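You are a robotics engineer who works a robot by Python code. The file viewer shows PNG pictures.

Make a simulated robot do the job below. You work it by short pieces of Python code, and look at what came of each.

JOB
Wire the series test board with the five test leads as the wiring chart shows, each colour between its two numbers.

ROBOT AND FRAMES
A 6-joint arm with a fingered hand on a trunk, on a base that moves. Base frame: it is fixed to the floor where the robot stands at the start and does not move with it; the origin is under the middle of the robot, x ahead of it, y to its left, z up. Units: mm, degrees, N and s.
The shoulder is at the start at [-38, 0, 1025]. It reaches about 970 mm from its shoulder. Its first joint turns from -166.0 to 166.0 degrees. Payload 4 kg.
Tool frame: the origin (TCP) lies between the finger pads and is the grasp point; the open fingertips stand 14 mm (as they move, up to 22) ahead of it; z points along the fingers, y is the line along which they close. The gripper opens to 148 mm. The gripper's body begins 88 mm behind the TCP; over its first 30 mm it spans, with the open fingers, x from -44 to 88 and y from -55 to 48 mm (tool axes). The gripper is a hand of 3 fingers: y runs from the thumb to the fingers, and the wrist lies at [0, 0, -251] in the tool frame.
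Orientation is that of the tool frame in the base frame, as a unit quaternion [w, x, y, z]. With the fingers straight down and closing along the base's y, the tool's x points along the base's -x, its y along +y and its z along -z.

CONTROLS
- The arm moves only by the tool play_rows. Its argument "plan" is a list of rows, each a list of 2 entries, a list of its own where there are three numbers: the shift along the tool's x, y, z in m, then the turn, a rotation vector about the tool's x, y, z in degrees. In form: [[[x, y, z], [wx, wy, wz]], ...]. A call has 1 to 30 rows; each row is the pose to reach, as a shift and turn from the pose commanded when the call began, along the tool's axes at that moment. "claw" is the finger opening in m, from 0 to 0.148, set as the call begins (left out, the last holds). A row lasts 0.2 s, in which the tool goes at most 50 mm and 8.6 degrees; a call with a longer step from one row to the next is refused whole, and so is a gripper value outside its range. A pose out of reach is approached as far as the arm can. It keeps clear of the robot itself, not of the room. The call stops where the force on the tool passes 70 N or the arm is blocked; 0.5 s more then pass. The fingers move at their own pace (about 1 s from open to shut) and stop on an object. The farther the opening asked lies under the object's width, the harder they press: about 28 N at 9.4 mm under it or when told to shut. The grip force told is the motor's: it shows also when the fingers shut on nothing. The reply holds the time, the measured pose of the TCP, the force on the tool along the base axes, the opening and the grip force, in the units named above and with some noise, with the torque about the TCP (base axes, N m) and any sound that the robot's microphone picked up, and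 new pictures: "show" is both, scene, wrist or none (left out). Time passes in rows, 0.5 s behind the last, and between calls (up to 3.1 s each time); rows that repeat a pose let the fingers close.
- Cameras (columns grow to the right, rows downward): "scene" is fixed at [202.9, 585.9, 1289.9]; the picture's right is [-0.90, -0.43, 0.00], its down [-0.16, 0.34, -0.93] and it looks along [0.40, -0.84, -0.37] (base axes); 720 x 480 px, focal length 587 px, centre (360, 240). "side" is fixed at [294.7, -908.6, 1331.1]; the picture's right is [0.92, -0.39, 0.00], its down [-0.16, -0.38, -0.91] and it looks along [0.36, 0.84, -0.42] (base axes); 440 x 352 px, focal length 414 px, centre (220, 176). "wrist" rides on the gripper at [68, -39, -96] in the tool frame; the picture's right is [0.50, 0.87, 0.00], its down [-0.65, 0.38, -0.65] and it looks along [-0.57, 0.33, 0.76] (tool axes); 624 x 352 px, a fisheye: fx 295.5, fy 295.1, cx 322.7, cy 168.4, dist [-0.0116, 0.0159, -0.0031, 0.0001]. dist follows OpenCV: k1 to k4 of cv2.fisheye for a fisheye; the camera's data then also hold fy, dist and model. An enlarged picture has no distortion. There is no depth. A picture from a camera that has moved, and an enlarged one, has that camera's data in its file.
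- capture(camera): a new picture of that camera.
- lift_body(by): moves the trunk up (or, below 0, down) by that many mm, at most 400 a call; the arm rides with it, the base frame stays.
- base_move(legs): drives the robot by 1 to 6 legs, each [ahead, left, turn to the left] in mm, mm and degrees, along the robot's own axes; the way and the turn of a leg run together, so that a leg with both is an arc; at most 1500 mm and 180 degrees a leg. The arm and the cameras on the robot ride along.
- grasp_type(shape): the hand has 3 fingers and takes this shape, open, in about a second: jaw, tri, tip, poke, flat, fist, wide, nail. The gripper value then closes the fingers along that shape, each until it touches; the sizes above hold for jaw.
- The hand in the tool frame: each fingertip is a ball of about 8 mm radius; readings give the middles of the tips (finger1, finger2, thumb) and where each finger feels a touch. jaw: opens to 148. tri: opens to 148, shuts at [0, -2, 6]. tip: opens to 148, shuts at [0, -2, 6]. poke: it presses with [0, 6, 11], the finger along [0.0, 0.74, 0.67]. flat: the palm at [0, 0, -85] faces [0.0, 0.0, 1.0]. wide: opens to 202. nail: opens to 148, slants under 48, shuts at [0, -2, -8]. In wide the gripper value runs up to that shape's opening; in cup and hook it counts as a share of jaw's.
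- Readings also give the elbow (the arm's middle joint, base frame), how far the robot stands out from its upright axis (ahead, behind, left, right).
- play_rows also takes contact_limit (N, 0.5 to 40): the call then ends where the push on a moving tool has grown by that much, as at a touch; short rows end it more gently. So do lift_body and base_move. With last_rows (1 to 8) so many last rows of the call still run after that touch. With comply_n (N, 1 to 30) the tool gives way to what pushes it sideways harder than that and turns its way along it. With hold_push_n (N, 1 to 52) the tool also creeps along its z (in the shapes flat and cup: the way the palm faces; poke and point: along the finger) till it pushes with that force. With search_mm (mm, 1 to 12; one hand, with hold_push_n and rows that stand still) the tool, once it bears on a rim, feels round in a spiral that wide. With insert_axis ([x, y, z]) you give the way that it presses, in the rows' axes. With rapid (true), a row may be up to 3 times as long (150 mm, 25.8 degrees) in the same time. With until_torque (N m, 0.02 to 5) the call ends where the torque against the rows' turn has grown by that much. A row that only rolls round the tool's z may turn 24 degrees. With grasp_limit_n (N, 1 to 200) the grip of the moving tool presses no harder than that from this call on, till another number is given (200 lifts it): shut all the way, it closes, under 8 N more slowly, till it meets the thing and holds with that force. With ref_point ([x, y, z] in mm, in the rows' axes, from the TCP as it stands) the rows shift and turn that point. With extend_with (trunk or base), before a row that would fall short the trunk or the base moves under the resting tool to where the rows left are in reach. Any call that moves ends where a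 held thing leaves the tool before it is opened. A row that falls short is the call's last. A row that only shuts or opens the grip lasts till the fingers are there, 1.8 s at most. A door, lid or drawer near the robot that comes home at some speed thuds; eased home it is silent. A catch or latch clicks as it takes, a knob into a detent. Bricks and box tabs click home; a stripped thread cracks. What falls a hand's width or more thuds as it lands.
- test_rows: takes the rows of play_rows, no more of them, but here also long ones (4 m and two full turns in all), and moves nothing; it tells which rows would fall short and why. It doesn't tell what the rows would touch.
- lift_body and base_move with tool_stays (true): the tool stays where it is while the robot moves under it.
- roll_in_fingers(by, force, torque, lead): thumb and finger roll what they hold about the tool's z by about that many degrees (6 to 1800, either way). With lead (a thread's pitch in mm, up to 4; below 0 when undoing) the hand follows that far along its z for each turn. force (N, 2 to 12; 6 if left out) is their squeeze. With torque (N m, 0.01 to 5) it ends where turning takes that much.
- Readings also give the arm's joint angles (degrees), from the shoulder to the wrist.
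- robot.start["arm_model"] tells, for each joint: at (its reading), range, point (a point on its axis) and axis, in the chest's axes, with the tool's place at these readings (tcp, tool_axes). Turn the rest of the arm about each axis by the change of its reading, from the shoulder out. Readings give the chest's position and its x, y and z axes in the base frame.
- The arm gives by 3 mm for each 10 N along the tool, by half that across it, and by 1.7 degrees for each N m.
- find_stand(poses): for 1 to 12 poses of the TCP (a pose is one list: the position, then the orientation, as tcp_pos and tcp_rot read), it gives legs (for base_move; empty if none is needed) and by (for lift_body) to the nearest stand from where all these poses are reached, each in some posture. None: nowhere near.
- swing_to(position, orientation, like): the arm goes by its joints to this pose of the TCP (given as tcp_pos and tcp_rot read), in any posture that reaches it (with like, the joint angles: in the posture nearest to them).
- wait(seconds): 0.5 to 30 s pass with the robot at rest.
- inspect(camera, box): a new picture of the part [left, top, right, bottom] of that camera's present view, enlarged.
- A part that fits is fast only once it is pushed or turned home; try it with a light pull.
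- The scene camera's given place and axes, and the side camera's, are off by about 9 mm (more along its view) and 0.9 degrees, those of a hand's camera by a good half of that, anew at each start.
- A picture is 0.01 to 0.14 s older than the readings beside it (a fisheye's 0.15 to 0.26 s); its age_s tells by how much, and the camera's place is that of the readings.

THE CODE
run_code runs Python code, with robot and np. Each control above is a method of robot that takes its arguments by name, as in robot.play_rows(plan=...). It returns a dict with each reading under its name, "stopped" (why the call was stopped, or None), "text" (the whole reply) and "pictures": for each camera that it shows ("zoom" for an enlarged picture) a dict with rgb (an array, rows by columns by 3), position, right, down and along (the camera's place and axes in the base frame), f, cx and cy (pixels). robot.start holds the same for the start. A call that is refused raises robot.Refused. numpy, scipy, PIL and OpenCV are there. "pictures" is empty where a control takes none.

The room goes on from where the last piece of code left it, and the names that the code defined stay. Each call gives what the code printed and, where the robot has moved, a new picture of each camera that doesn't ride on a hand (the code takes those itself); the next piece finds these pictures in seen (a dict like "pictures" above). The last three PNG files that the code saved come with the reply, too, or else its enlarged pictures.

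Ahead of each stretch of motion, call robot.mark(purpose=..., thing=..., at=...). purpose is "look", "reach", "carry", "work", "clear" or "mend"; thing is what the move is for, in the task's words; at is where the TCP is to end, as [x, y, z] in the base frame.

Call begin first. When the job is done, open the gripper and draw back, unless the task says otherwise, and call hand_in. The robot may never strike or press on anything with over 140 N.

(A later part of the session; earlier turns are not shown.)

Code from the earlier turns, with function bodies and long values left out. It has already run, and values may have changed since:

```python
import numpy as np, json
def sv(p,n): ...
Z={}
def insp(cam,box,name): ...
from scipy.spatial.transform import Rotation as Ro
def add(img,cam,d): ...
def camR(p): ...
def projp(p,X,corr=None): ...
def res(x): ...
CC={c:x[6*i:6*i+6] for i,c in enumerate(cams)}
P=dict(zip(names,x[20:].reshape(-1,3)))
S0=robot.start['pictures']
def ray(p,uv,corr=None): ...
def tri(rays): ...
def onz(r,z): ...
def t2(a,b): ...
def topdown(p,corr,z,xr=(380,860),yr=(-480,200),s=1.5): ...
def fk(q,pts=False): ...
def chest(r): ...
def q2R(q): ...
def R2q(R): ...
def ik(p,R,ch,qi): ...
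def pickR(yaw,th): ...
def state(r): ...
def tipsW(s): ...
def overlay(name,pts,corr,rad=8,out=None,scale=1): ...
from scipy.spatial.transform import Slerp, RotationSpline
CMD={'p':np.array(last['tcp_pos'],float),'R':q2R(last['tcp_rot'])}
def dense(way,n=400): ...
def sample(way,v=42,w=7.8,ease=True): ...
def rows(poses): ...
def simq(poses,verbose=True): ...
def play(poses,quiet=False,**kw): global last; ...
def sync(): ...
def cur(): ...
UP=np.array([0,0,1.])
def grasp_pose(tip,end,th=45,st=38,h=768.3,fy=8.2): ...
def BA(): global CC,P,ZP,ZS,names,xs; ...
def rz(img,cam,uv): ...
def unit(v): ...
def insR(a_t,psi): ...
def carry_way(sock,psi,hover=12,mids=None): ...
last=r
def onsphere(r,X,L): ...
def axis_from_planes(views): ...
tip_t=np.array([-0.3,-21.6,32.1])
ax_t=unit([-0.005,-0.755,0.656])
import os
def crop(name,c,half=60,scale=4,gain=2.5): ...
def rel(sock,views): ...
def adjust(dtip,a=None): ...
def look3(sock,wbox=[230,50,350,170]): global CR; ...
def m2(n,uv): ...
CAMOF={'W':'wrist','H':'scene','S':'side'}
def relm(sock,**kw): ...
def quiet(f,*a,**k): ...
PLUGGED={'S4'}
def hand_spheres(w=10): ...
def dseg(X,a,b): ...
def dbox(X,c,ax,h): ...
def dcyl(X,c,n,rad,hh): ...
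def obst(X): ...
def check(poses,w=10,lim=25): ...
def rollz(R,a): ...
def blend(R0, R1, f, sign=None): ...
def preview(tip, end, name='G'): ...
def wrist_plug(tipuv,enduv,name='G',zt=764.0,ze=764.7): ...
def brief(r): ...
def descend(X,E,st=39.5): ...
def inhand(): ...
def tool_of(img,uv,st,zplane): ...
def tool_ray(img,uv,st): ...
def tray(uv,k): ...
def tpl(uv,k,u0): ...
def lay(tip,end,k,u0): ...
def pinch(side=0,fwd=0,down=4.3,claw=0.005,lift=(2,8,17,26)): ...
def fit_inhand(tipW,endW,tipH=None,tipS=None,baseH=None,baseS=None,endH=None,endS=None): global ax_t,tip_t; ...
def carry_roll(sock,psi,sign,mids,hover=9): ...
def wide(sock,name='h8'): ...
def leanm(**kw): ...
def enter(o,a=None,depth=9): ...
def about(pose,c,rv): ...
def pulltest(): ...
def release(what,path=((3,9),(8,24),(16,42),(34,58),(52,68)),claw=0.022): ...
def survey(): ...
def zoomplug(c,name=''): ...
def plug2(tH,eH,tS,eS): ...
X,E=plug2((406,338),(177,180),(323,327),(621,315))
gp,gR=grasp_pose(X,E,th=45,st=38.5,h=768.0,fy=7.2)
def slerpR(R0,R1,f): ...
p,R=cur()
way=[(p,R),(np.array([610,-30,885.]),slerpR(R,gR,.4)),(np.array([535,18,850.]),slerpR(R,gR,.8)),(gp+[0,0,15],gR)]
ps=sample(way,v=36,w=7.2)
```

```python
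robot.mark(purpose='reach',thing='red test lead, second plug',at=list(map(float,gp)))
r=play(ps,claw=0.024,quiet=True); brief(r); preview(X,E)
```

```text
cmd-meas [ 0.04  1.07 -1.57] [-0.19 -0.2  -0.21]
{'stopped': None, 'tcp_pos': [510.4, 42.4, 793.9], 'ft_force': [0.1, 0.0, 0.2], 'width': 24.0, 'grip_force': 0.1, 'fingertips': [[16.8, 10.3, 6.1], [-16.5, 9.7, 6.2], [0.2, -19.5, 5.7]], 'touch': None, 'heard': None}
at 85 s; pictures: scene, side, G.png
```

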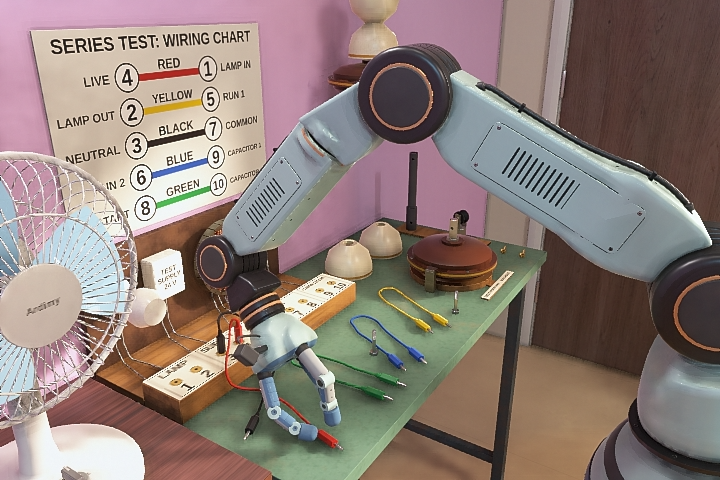

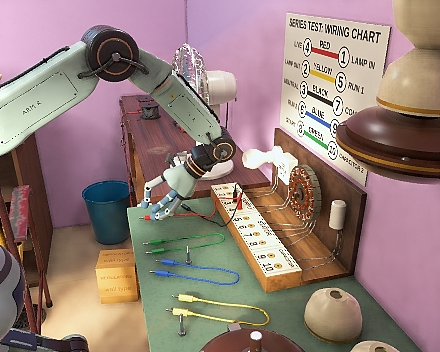

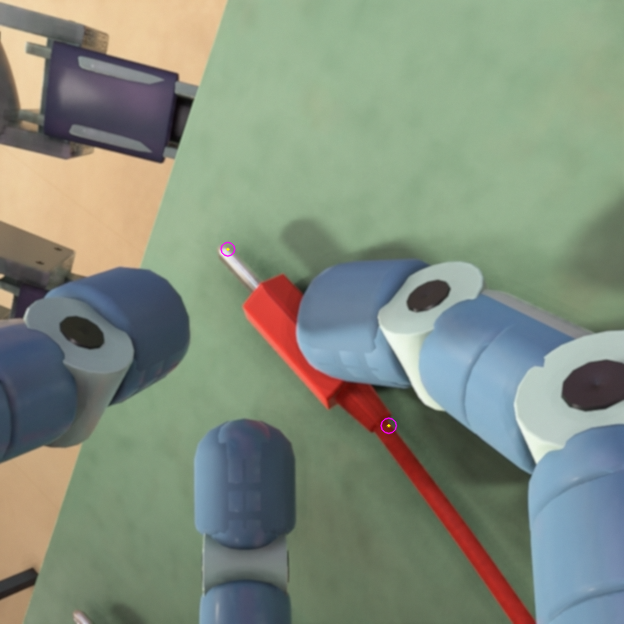

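```python
def descend(gp,gR):
    p,R=cur(); sl=Slerp([0,1],Ro.from_matrix([R,gR])); h=p[2]-gp[2]
    ps=[(np.r_[(p+(gp-p)*f)[:2],gp[2]+z],sl(f).as_matrix()) for f,z in [(.6,h-3),(1,8),(1,4.5),(1,2),(1,0),(1,-2),(1,-4),(1,-6)]]
    r=play(ps,quiet=True,contact_limit=3); brief(r); quiet(insp,'wrist',[230,30,430,230],'w7'); return r
r=descend(gp,gR)
ok=r.get('touch') and r['touch'][0] and r['touch'][1] and abs(r['tcp_pos'][2]-779.3)<2.5
if ok:
    robot.mark(purpose='carry',thing='red test lead to socket 1',at=[float(v) for v in P['S1']+[-7,-7,46]])
    r=pinch(); inhand(); os.remove('H.png'); sv(Z['H'],'H.png'); os.remove('w7.png')
```

```text
cmd-meas [ 0.05  0.04 -0.01] [0. 0. 0.]
{'stopped': "stopped in row 6: the force on the tool changed by as much as was asked; the commanded pose now lies on the row's line, as far along as the tool got", 'tcp_pos': [510.0, 42.1, 779.8], 'ft_force': [-0.3, -0.3, 0.1], 'width': 24.0, 'grip_force': 0.1, 'fingertips': [[16.8, 10.3, 6.1], [-17.0, 8.4, 6.1], [0.2, -19.5, 5.7]], 'touch': [[13.5, 12.3, 15.2], [-14.2, 12.7, 14.7], None], 'heard': None}
cmd-meas [-0.15 -0.06 -1.81] [ 0.06  0.1  -0.11]
[510.2, 42.2, 779.3] [0.9, -0.8, 4.5]
cmd-meas [0.55 0.94 0.99] [ 0.06  0.1  -0.11]
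{'stopped': None, 'tcp_pos': [509.5, 41.2, 804.8], 'ft_force': [0.5, -0.1, 0.1], 'width': 12.6, 'grip_force': 6.4, 'fingertips': [[9.3, 2.3, 3.2], [-8.7, 2.0, 4.0], [0.0, -4.5, 0.3]], 'touch': None, 'heard': None}
at 89 s; pictures: scene, side, W.png, S.png, H.png
```

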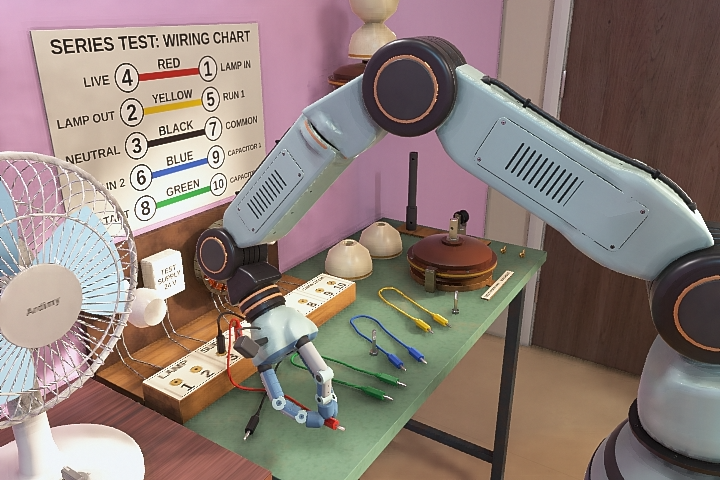

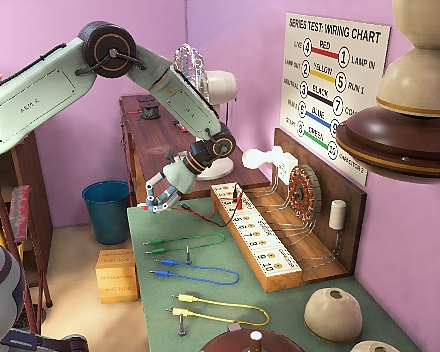

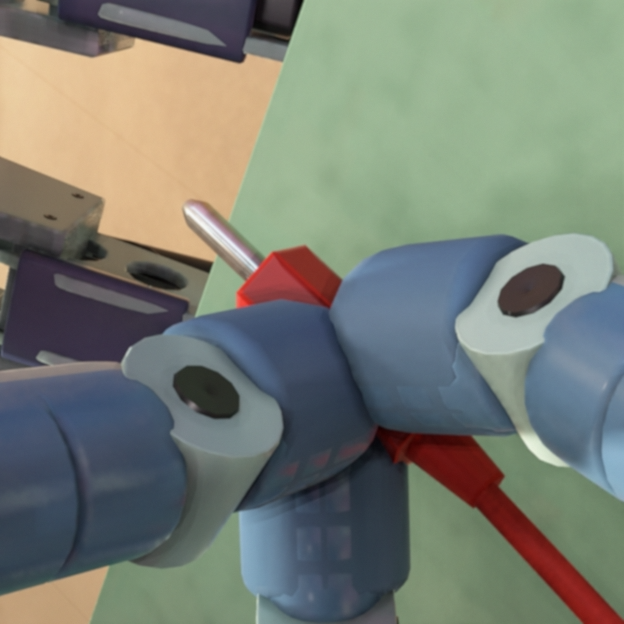

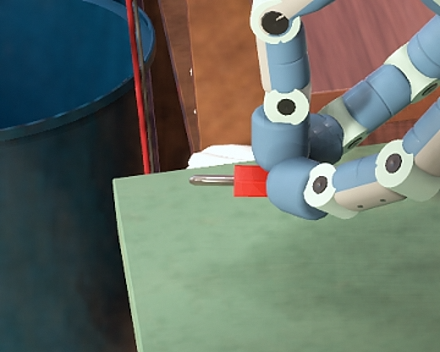

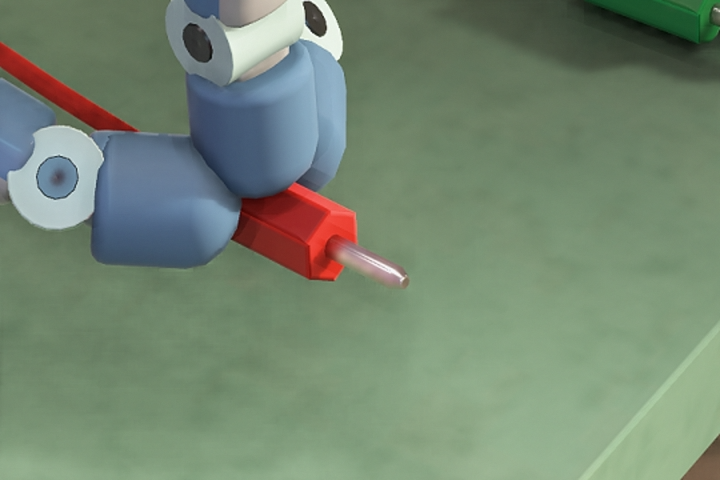

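```python
fit_inhand((187,205),(488,495),tipH=(405,282),baseH=(332,246),tipS=(189,180),baseS=(234,180))
p,R=cur()
r=play([(p+UP*z,R) for z in (1,2,4)],quiet=True,claw=0.0,grasp_limit_n=22); brief(r); inhand()
```

```text
tip [ -1.08 -24.27  32.17] axis [-0.03 -0.77  0.63] phi 50.8 station 38.8 dw [ 1.08  1.82 -2.74] rms 0.79
cmd-meas [-0.1   0.12 -0.04] [0. 0. 0.]
{'stopped': 'stopped in row 1: the held thing left the tool; the commanded pose is now the measured one', 'tcp_pos': [509.6, 41.3, 805.3], 'ft_force': [0.4, -0.7, 0.0], 'width': 11.0, 'grip_force': 22.1, 'fingertips': [[9.3, 2.3, 3.2], [-8.9, 2.4, 4.2], [0.0, -4.5, 0.3]], 'touch': [[4.8, 2.1, 7.6], [-5.0, 1.6, 7.5], None], 'heard': None}
at 90 s; pictures: scene, side, W.png, H.png, S.png
```

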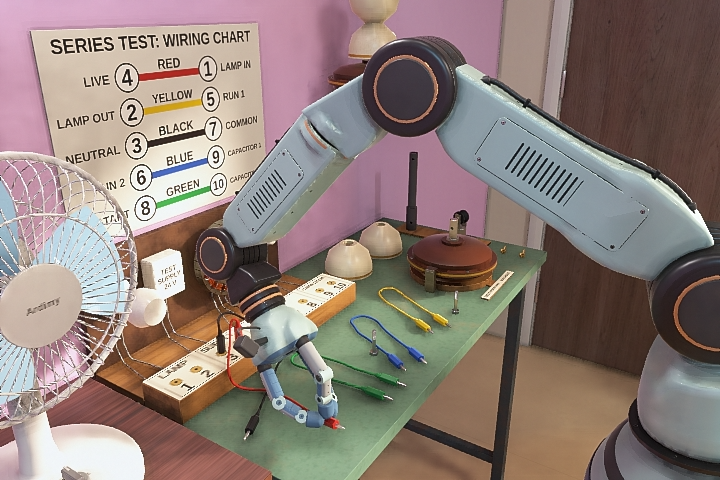

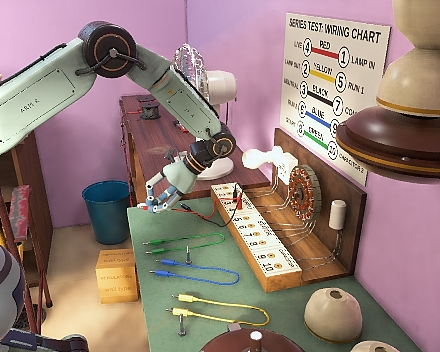

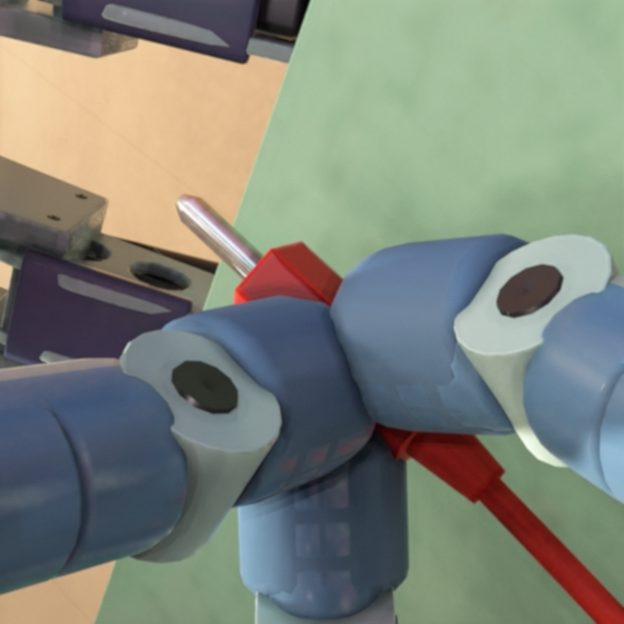

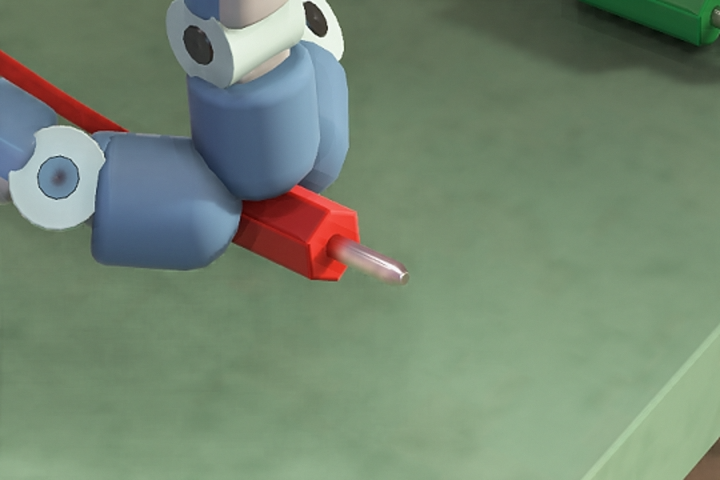

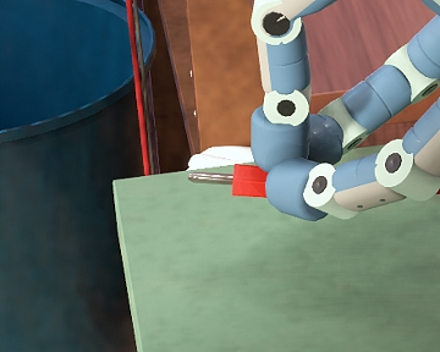

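```python
fit_inhand((181,199),(489,490),tipH=(405,278),baseH=(334,246),tipS=(188,176),baseS=(233,179))
for n in 'WHS': os.remove(n+'.png')
insp('scene',[0,140,260,480],'F1'); insp('side',[140,35,280,190],'F2'); overlay('F2',[],CC['side'],scale=2)
th=np.linspace(0,2*np.pi,40); n=np.array([0.99,-0.12,0]); t=np.array([0.12,0.99,0])
ring=[np.array([690,277,1045])+140*(np.cos(a)*t+np.sin(a)*UP) for a in th]
overlay('F1',ring,CC['scene'],rad=1); overlay('F2',ring,CC['side'],rad=1,scale=2)
```

```text
tip [ -0.37 -25.29  31.47] axis [-0.01 -0.8   0.6 ] phi 53.3 station 38.9 dw [ 0.84  1.63 -2.74] rms 0.7
F1 828.4 508.2 141.2 (480, 720, 3)
F2 939.4 242.7 320.2 (352, 440, 3)
at 90 s; pictures: F1.png, F2.png
```

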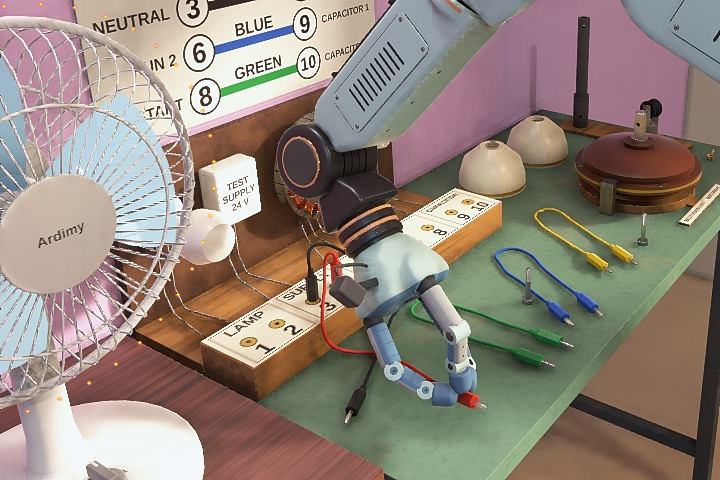

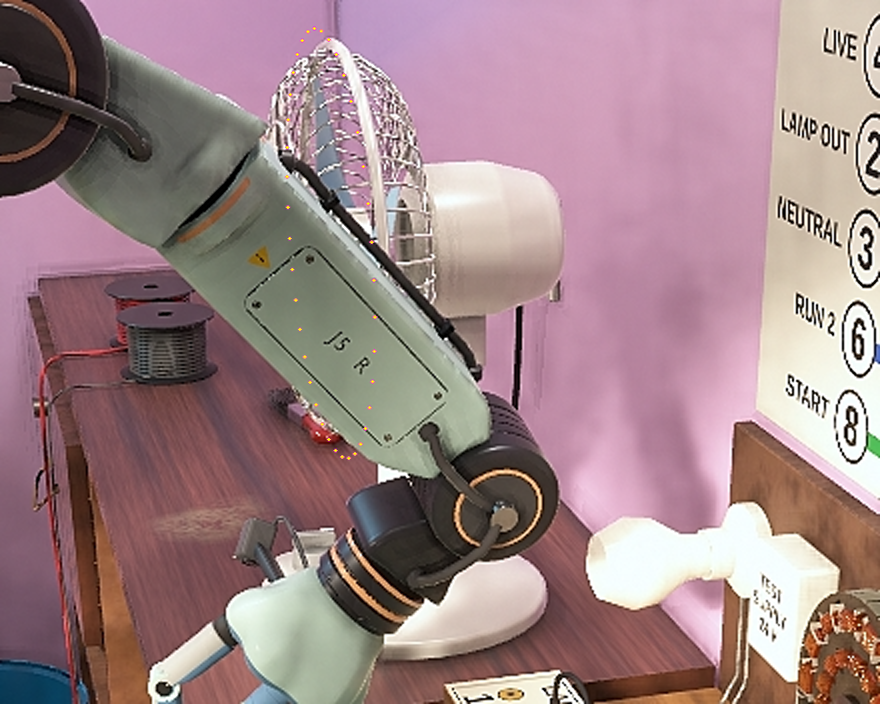

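```python
_ob=obst
def obst(X):
    o=_ob(X); o['fanbase']=dcyl(X,[740,288,808],UP,92,18); return o
def carry_way(sock,psi,mids,hover=7):
    p,R=cur(); R1=insR(ax_t,psi); p1=P[sock]+UP*hover-R1@tip_t
    w=[(p,R)]
    for f,fr,z in mids:
        pm=p+(p1-p)*f; pm[2]=z; w.append((pm,slerpR(R,R1,fr)))
    return w+[(p1,R1)]
for psi in (-18,-24,-30,20):
    way=carry_way('S1',psi,[(0.15,0.2,838),(0.5,0.58,868),(0.88,0.92,866)]); ps=sample(way,v=30,w=6); print(psi); check(ps,2,45)
```

```text
-18
n 18 qmin [ -24.   18.   87. -114.   26.   16.    0.] qmax [ -5.  40. 112.  15.  82. 145.   0.] step [ 2.  4.  3. 18.  5. 18.  0.] 
 qend [ -24.3   31.3  110.3 -114.    39.5  145.1    0. ]
{'strip': (22.2, 'finger', 17), 'fan': (11.3, 'cam', 14), 'desk': (36.9, 'finger', 17)}
-24
n 18 qmin [ -26.   19.   87. -104.   30.   16.    0.] qmax [ -5.  40. 110.  15.  82. 141.   0.] step [ 2.  4.  2. 15.  5. 15.  0.] 
 qend [ -26.1   32.9  106.9 -104.4   43.   141.2    0. ]
{'strip': (22.2, 'finger', 17), 'fan': (2.7, 'cam', 14), 'desk': (33.3, 'finger', 17), 'fanbase': (41.1, 'cam', 17)}
-30
n 18 qmin [-28.  20.  87. -96.  35.  16.   0.] qmax [ -5.  40. 107.  15.  82. 138.   0.] step [ 2.  4.  2. 12.  5. 13.  0.] 
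 qend [-27.7  34.7 103.  -95.8  46.8 137.9   0. ]
{'strip': (22.2, 'finger', 17), 'fan': (-4.9, 'cam', 13), 'desk': (30.5, 'finger', 17), 'fanbase': (33.2, 'cam', 17)}
20
n 19 qmin [  -9.   16.   87.   10.    6. -171.    0.] qmax [ -5.  40. 119. 161.  82.  14.   0.] step [ 1.  4.  2. 66.  7. 68.  0.] 
 qend [  -7.5   27.4  117.6  161.1   29.5 -171.4    0. ]
{'strip': (22.2, 'finger', 18), 'bulb': (37.4, 'finger', 18)}
at 90 s; pictures: none, as the robot has not moved
```

```python
way=carry_way('S1',-16,[(0.15,0.22,834),(0.5,0.65,854),(0.86,0.95,855)])
way[2][0][1]-=10; way[3][0][1]-=6
ps=sample(way,v=30,w=6); check(ps,2,45)
def run(ps,**kw):
    # runs a carry; goes on after a false 'left the tool' stop only if both fingers still feel the plug
    r=play(ps,quiet=True,**kw)
    for _ in range(2):
        if r['stopped'] and 'left the tool' in r['stopped'] and r.get('touch') and r['touch'][0] and r['touch'][1] and r['grip_force']>12:
            d=[np.linalg.norm(q-CMD['p'])+3*np.degrees(Ro.from_matrix(Q.T@CMD['R']).magnitude()) for q,Q in ps]; i=min(int(np.argmin(d))+1,len(ps)-1)
            print('resume',r['stopped'],i); ps=sample([cur()]+ps[i::2][:-1]+[ps[-1]],v=30,w=6); r=play(ps,quiet=True)
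        else: break
    brief(r); return r
robot.mark(purpose='carry',thing='red test lead to socket 1',at=[float(v) for v in way[-1][0]])
r=run(ps); wide('S1'); look3('S1')
```

```text
n 19 qmin [ -24.   18.   87. -117.   22.   16.    0.] qmax [ -5.  40. 117.  15.  82. 147.   0.] step [ 1.  4.  3. 20.  6. 20.  0.] 
 qend [ -23.6   30.8  111.3 -117.4   38.5  146.6    0. ]
{'strip': (22.2, 'finger', 18), 'fan': (25.2, 'wrist', 18), 'desk': (38.3, 'finger', 18)}
cmd-meas [ 0.67  0.46 -0.33] [0.18 0.08 0.36]
{'stopped': None, 'tcp_pos': [723.4, 71.7, 845.4], 'ft_force': [0.1, 0.7, -0.6], 'width': 10.9, 'grip_force': 21.8, 'fingertips': [[9.8, 1.2, 2.4], [-8.9, 2.4, 4.2], [0.0, -4.5, 0.3]], 'touch': [[4.8, 1.4, 7.5], None, None], 'heard': None}
at 95 s; pictures: scene, side, h8.png, m.png
```

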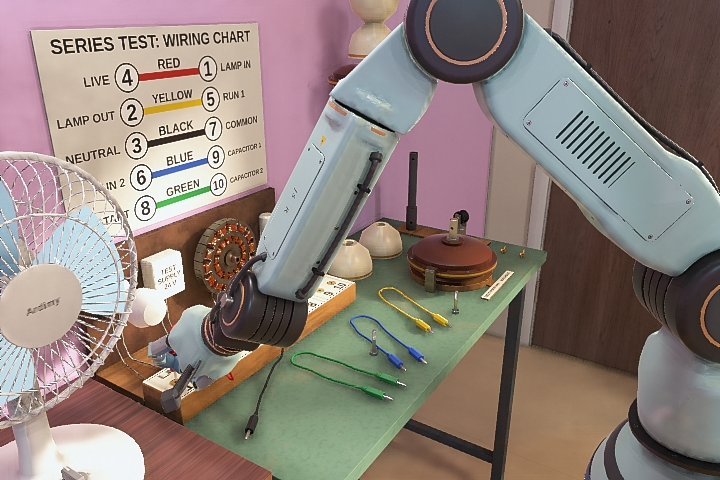

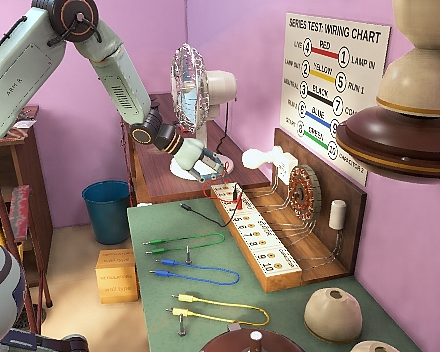

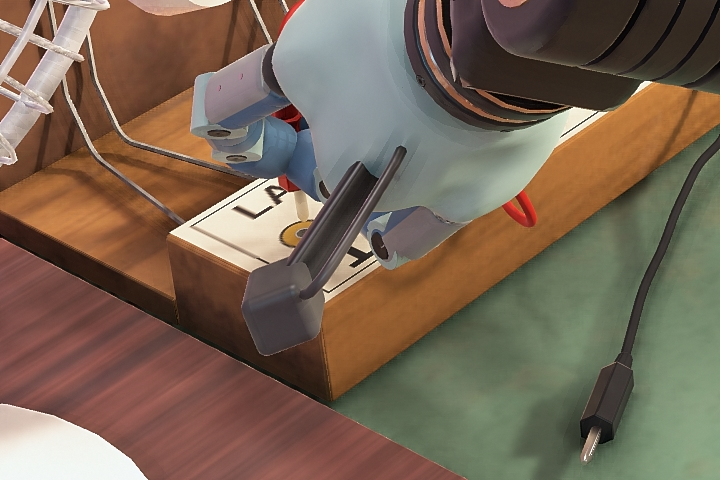

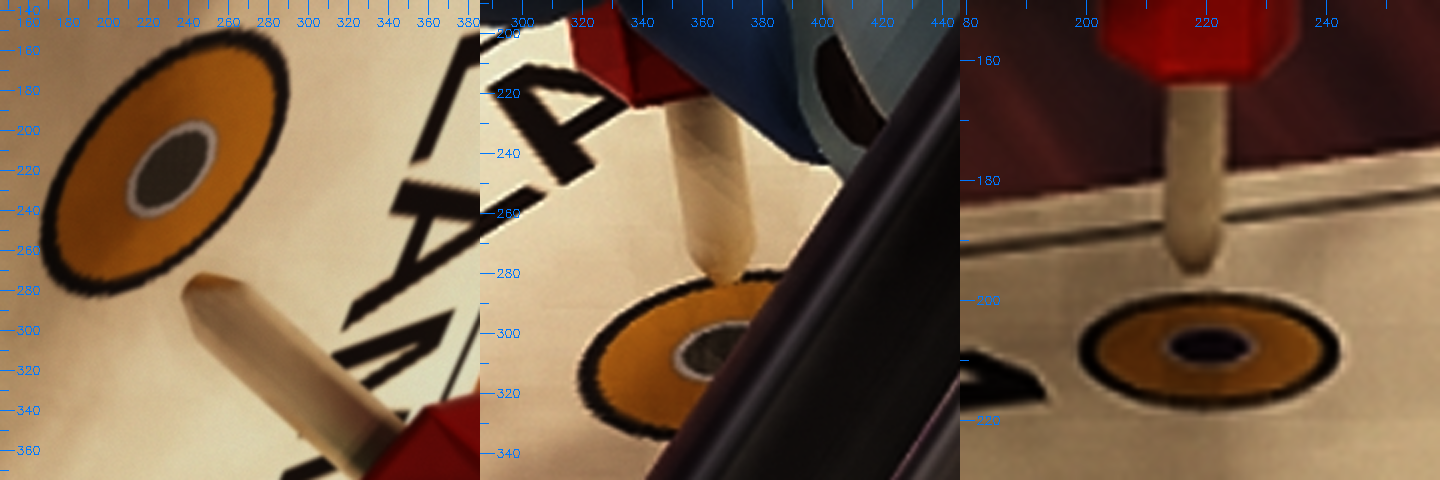

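```python
o=relm('S1',W=((192,284),(171,169)),H=((724,281),(725,350)),S=((1194,269),(1209,346)))
a=leanm(W=((192,284),(383,447)),H=((724,281),(702,102)),S=((1194,269),(1198,84)))
```

```text
offset (array([-1.92, -0.7 ,  5.81]), [1.7, 1.4, 0.7])
axis [-0.02 -0.01 -1.  ] [1.49 0.88 0.04]
at 95 s; pictures: none, as the robot has not moved
```

```python
V=[(n,CAMOF[n],m2(n,v[0]),m2(n,v[1])) for n,v in dict(W=((192,284),(171,169)),H=((724,281),(725,350)),S=((1194,269),(1209,346))).items()]
print(rel('S1',V[1:]),rel('S1',V[:2]),rel('S1',V[::2]))
look3('S1')
```

```text
(array([-1.01,  0.37,  5.56]), [0.1, 0.1]) (array([-13.03,  10.65,  14.93]), [1.2, 1.2]) (array([-2.47, -1.89,  6.2 ]), [0.9, 0.9])
at 95 s; pictures: m.png
```

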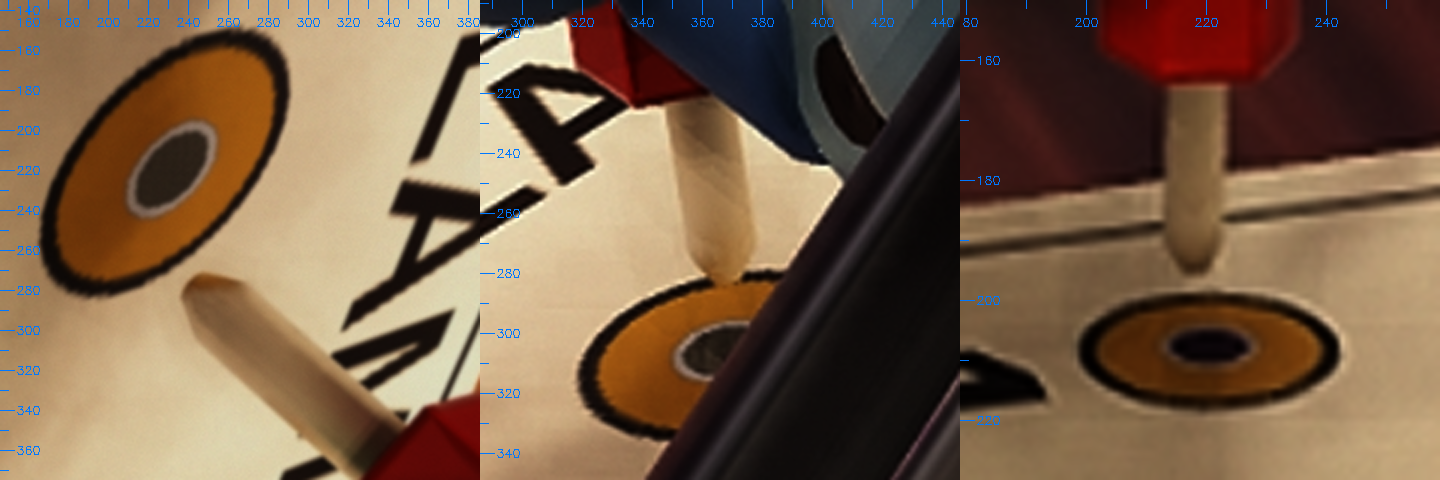

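```python
robot.mark(purpose='work',thing='red test lead into socket 1',at=[float(v) for v in CMD['p']-[-1,0.4,21.5]])
tgt=adjust([1.0,-0.37,-2.8])
r=play([tgt],quiet=True); brief(r); look3('S1')
```

```text
cmd-meas [ 1.67  0.89 -0.33] [0.18 0.08 0.36]
{'stopped': None, 'tcp_pos': [723.4, 70.9, 842.6], 'ft_force': [-0.4, 0.1, -0.6], 'width': 10.9, 'grip_force': 21.8, 'fingertips': [[9.8, 1.2, 2.4], [-8.9, 2.4, 4.2], [0.0, -4.5, 0.3]], 'touch': [[5.3, 1.2, 8.1], None, None], 'heard': None}
at 95 s; pictures: scene, side, m.png
```

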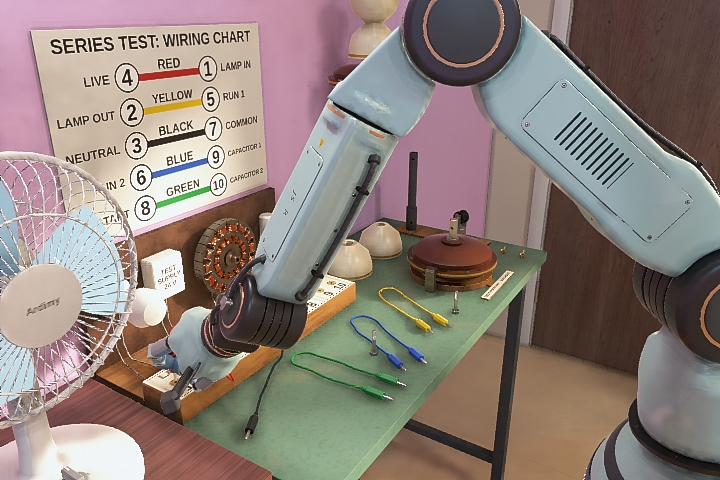

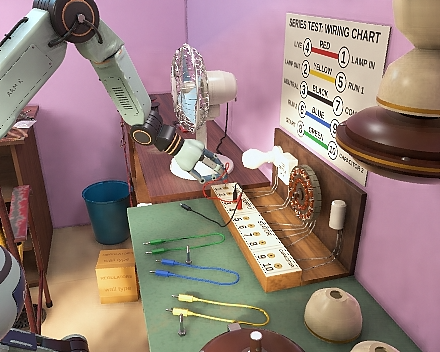

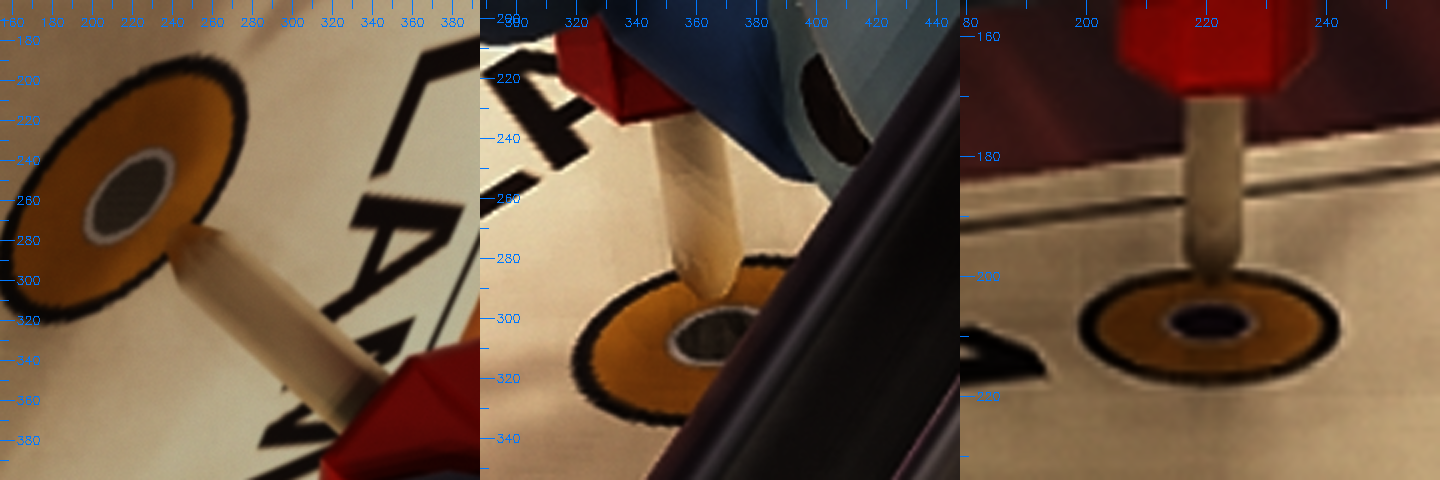

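```python
o=relm('S1',W=((178,234),(129,196)),H=((711,295),(719,336)),S=((1213,281),(1209,323)))
z0=last['tcp_pos'][2]-o[2]
r=enter(o*[0.7,0.7,1]); print('depth',z0-r['tcp_pos'][2]); look3('S1')
b=projp(S0['side'],P['S1']+[0,-20,25],CC['side']); quiet(insp,'side',[b[0]-40,b[1]-32,b[0]+40,b[1]+32],'S3'); overlay('S3',[],CC['side'],scale=2)
```

```text
offset (array([ 0.29, -0.03,  3.08]), [0.3, 0.3, 0.0])
cmd-meas [-0.08  0.02 -0.03] [0. 0. 0.]
{'stopped': "stopped in row 8: the force on the tool changed by as much as was asked; the commanded pose now lies on the row's line, as far along as the tool got", 'tcp_pos': [725.4, 72.2, 830.9], 'ft_force': [0.4, -0.1, 0.3], 'width': 10.9, 'grip_force': 21.7, 'fingertips': [[9.8, 1.2, 2.4], [-8.9, 2.4, 4.2], [0.0, -4.5, 0.3]], 'touch': [[4.4, 2.1, 8.5], None, None], 'heard': None}
depth 8.621466648977275
at 98 s; pictures: scene, side, m.png, S3.png
```

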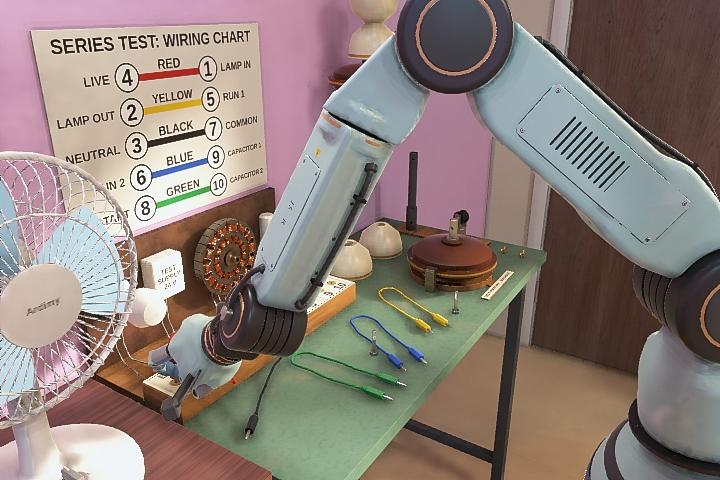

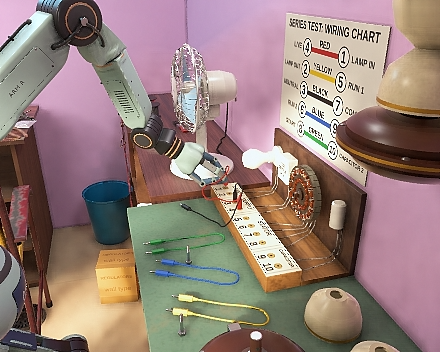

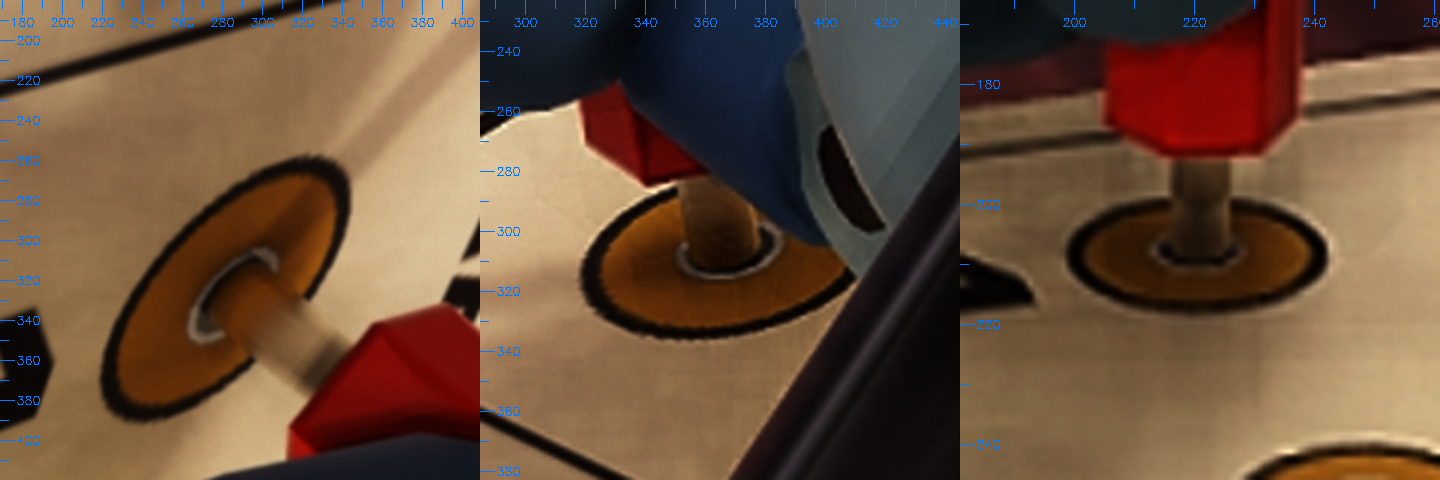

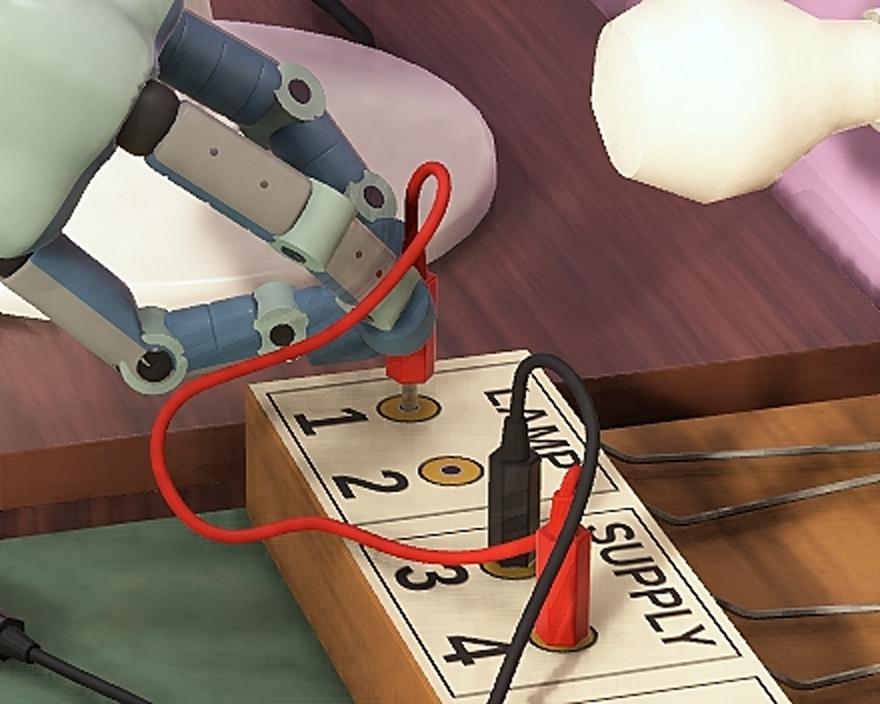

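```python
def home(total):
    p,R=cur(); zs=list(np.arange(2,total,2.3))+[total]
    r=play([(p-UP*z,R) for z in zs],quiet=True,contact_limit=18,grasp_limit_n=200); brief(r); print([l for l in r['text'].split('\n') if 'heard' in l]); return r
r=home(15.5); look3('S1')
```

```text
cmd-meas [ 1.52  0.72 -5.73] [-0.04  0.48  0.04]
{'stopped': None, 'tcp_pos': [723.8, 71.5, 821.1], 'ft_force': [-3.5, -1.7, 9.2], 'width': 10.4, 'grip_force': 28.2, 'fingertips': [[9.8, 3.2, 4.2], [-8.1, 3.7, 3.8], [-0.5, -2.6, 0.4]], 'touch': [[5.0, 4.5, 6.6], [-3.8, 4.8, 6.8], None], 'heard': 'snap'}
['heard: snap']
at 99 s; pictures: scene, side, m.png
```

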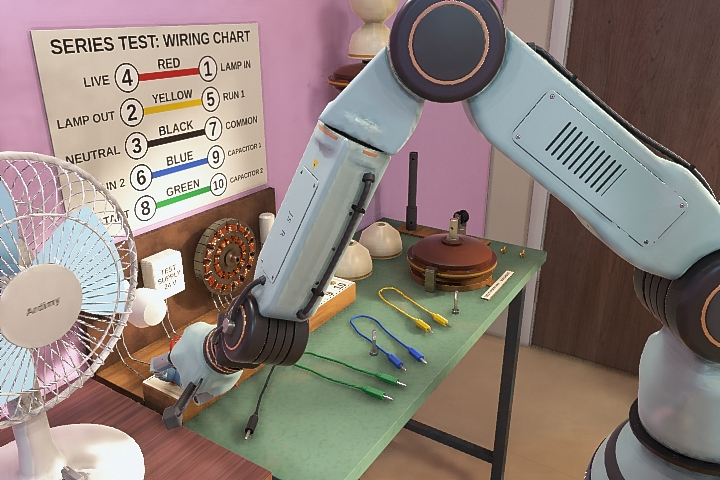

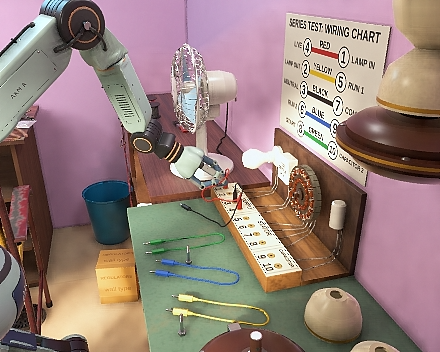

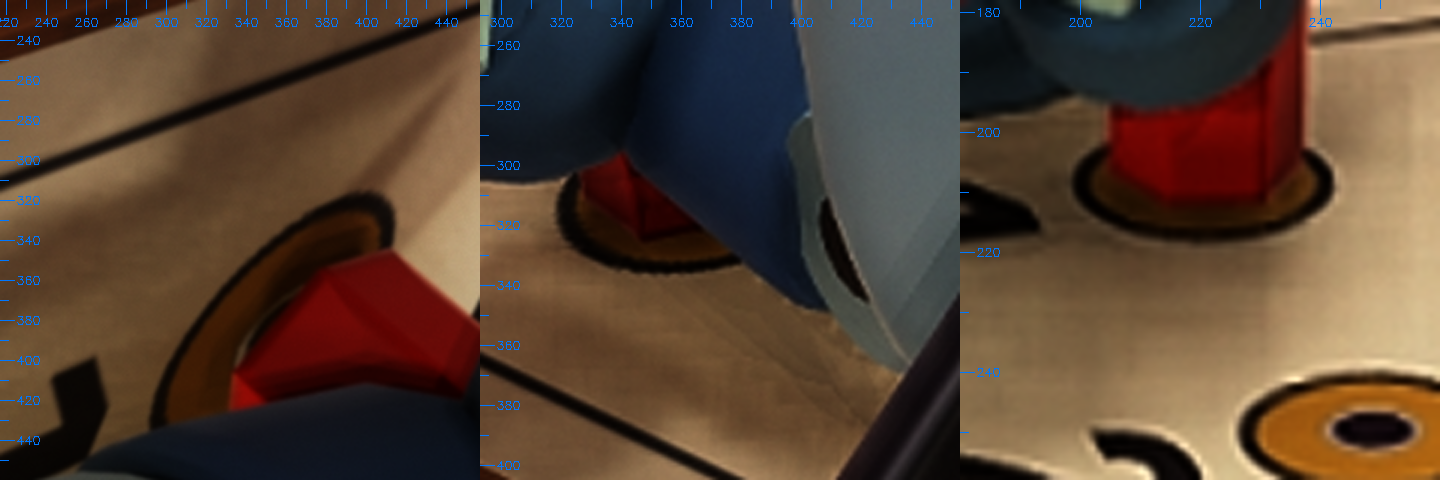

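```python
p,R=cur(); p=p+[-0.8,-0.4,0]
r=play([(p-UP*z,R) for z in (1.5,3,3.8)],quiet=True,contact_limit=9); brief(r); look3('S1')
```

```text
cmd-meas [ 1.32 -0.68 -8.63] [0.01 0.84 0.04]
{'stopped': None, 'tcp_pos': [723.2, 72.5, 820.2], 'ft_force': [-2.5, -1.2, 15.9], 'width': 10.3, 'grip_force': 27.9, 'fingertips': [[9.8, 3.2, 4.2], [-8.1, 3.7, 3.8], [-0.5, -2.6, 0.4]], 'touch': [[5.2, 3.9, 7.5], [-5.5, 3.9, 7.1], None], 'heard': None}
at 100 s; pictures: scene, side, m.png
```

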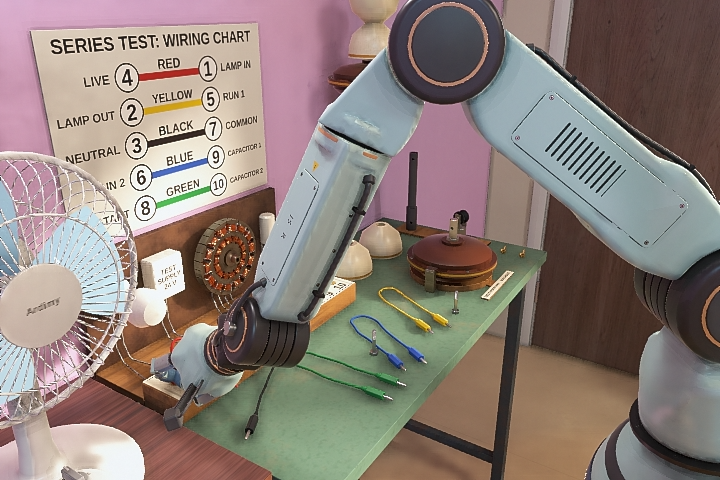

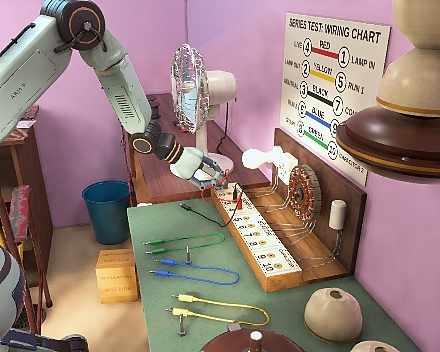

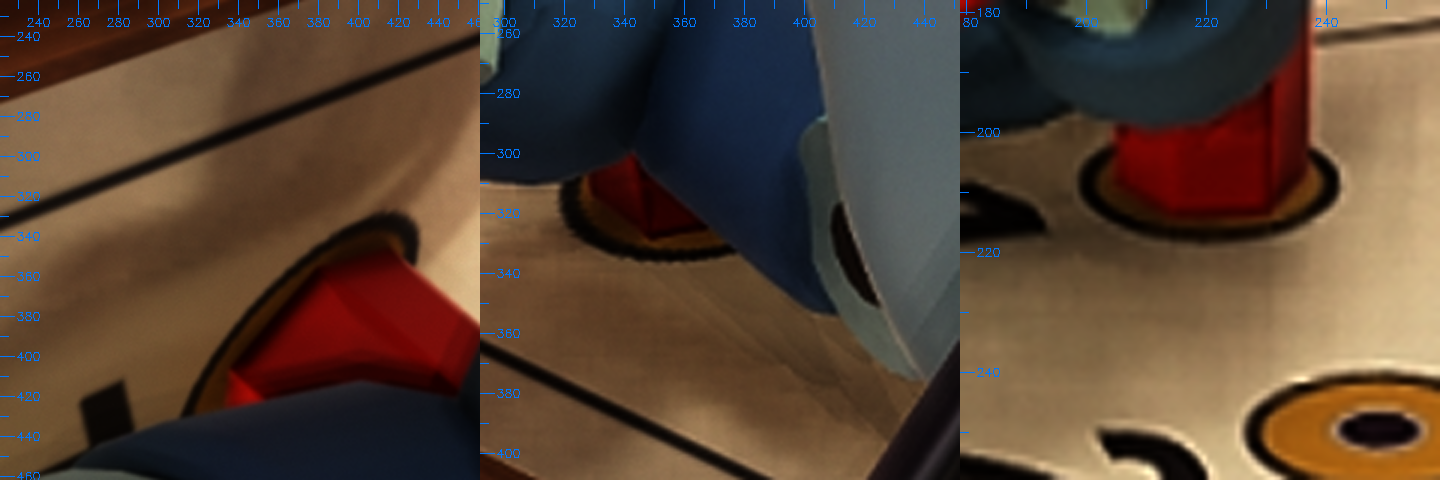

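```python
p,R=cur(); hz=unit([R[0,2],R[1,2],0]); p1=p+UP*9
path=[(p1-hz*b+UP*z+np.array([0,y,0]),R) for b,z,y in ((3,9,0),(10,23,0),(26,36,-3),(48,45,-10),(66,48,-18))]
check(path,22,45)
pulltest()
robot.mark(purpose='clear',thing='red test lead in socket 1',at=[float(v) for v in path[-1][0]])
r=play(path,claw=0.022,quiet=True); brief(r); PLUGGED.add('S1'); survey()
```

```text
n 5 qmin [ -27.   24.  111. -119.   40.  148.    0.] qmax [ -24.   33.  122. -116.   43.  150.    0.] step [1. 3. 4. 2. 1. 2. 0.] 
 qend [ -27.5   23.8  122.5 -116.9   42.6  150.4    0. ]
{'strip': (-1.4, 'finger', 0), 'fan': (30.0, 'cam', 2), 'desk': (24.8, 'finger', 0)}
cmd-meas [ 0.02 -0.58 -0.96] [-0.07  0.01  0.14]
pull [-1.79, -0.68, -1.74] [724.5, 72.4, 821.4]
cmd-meas [-0.17 -0.67 -1.43] [-0.05  0.15 -0.23]
{'stopped': None, 'tcp_pos': [661.4, 73.2, 870.0], 'ft_force': [-0.6, -0.2, 0.6], 'width': 22.8, 'grip_force': 0.0, 'fingertips': [[15.8, 10.4, 6.3], [-15.8, 10.0, 5.8], [-0.6, -19.1, 6.8]], 'touch': None, 'heard': None}
at 103 s; pictures: scene, side, h11.png, s11.png
```

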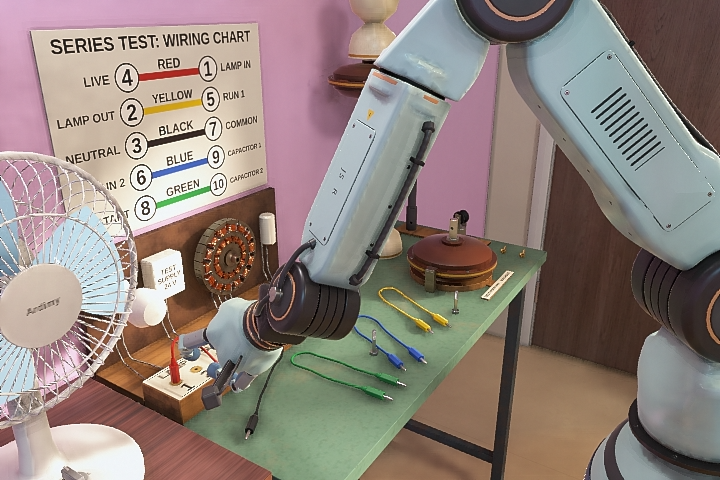

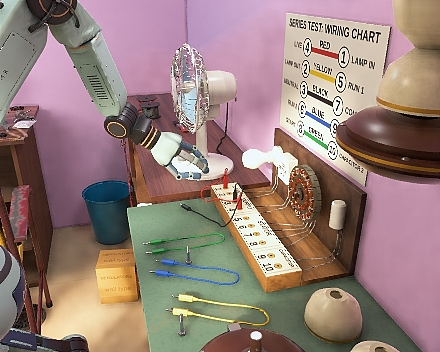

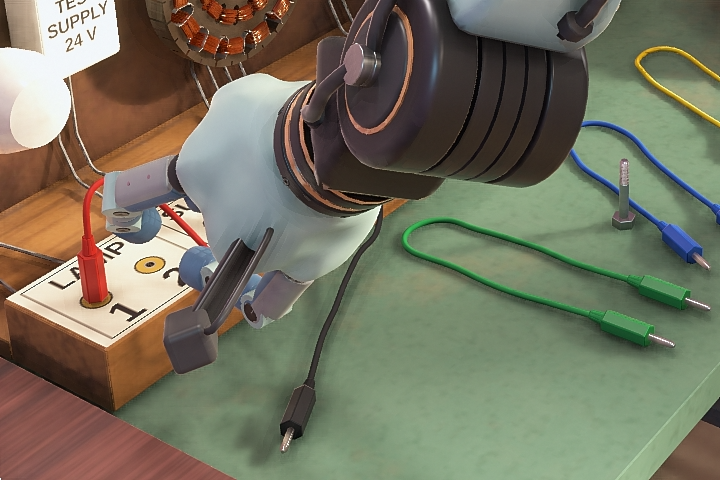

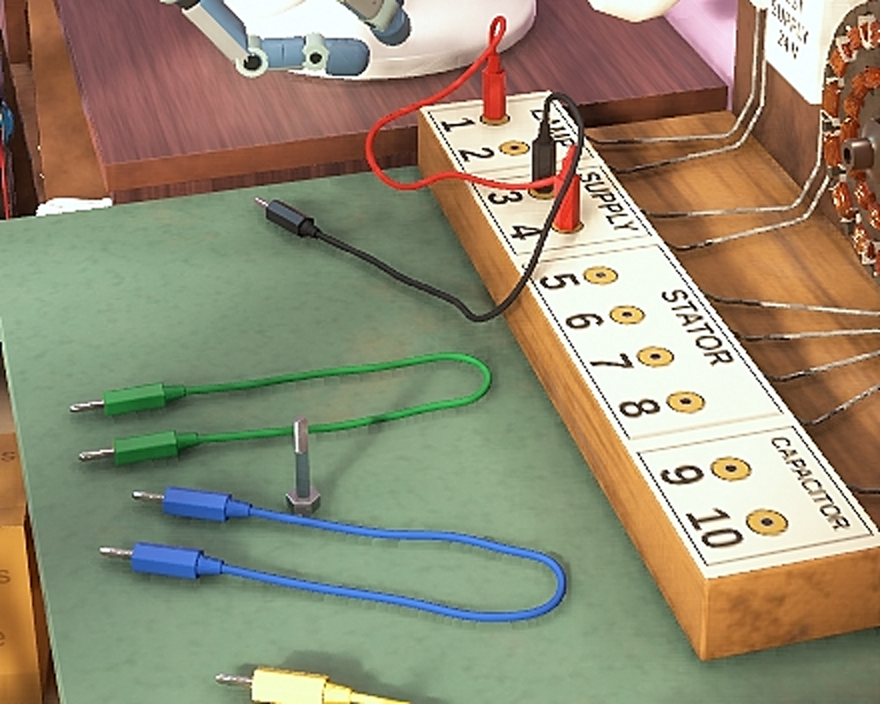

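```python
zoomplug(np.array([597,70,765.]))
```

```text
at 103 s; pictures: H.png, S.png
```

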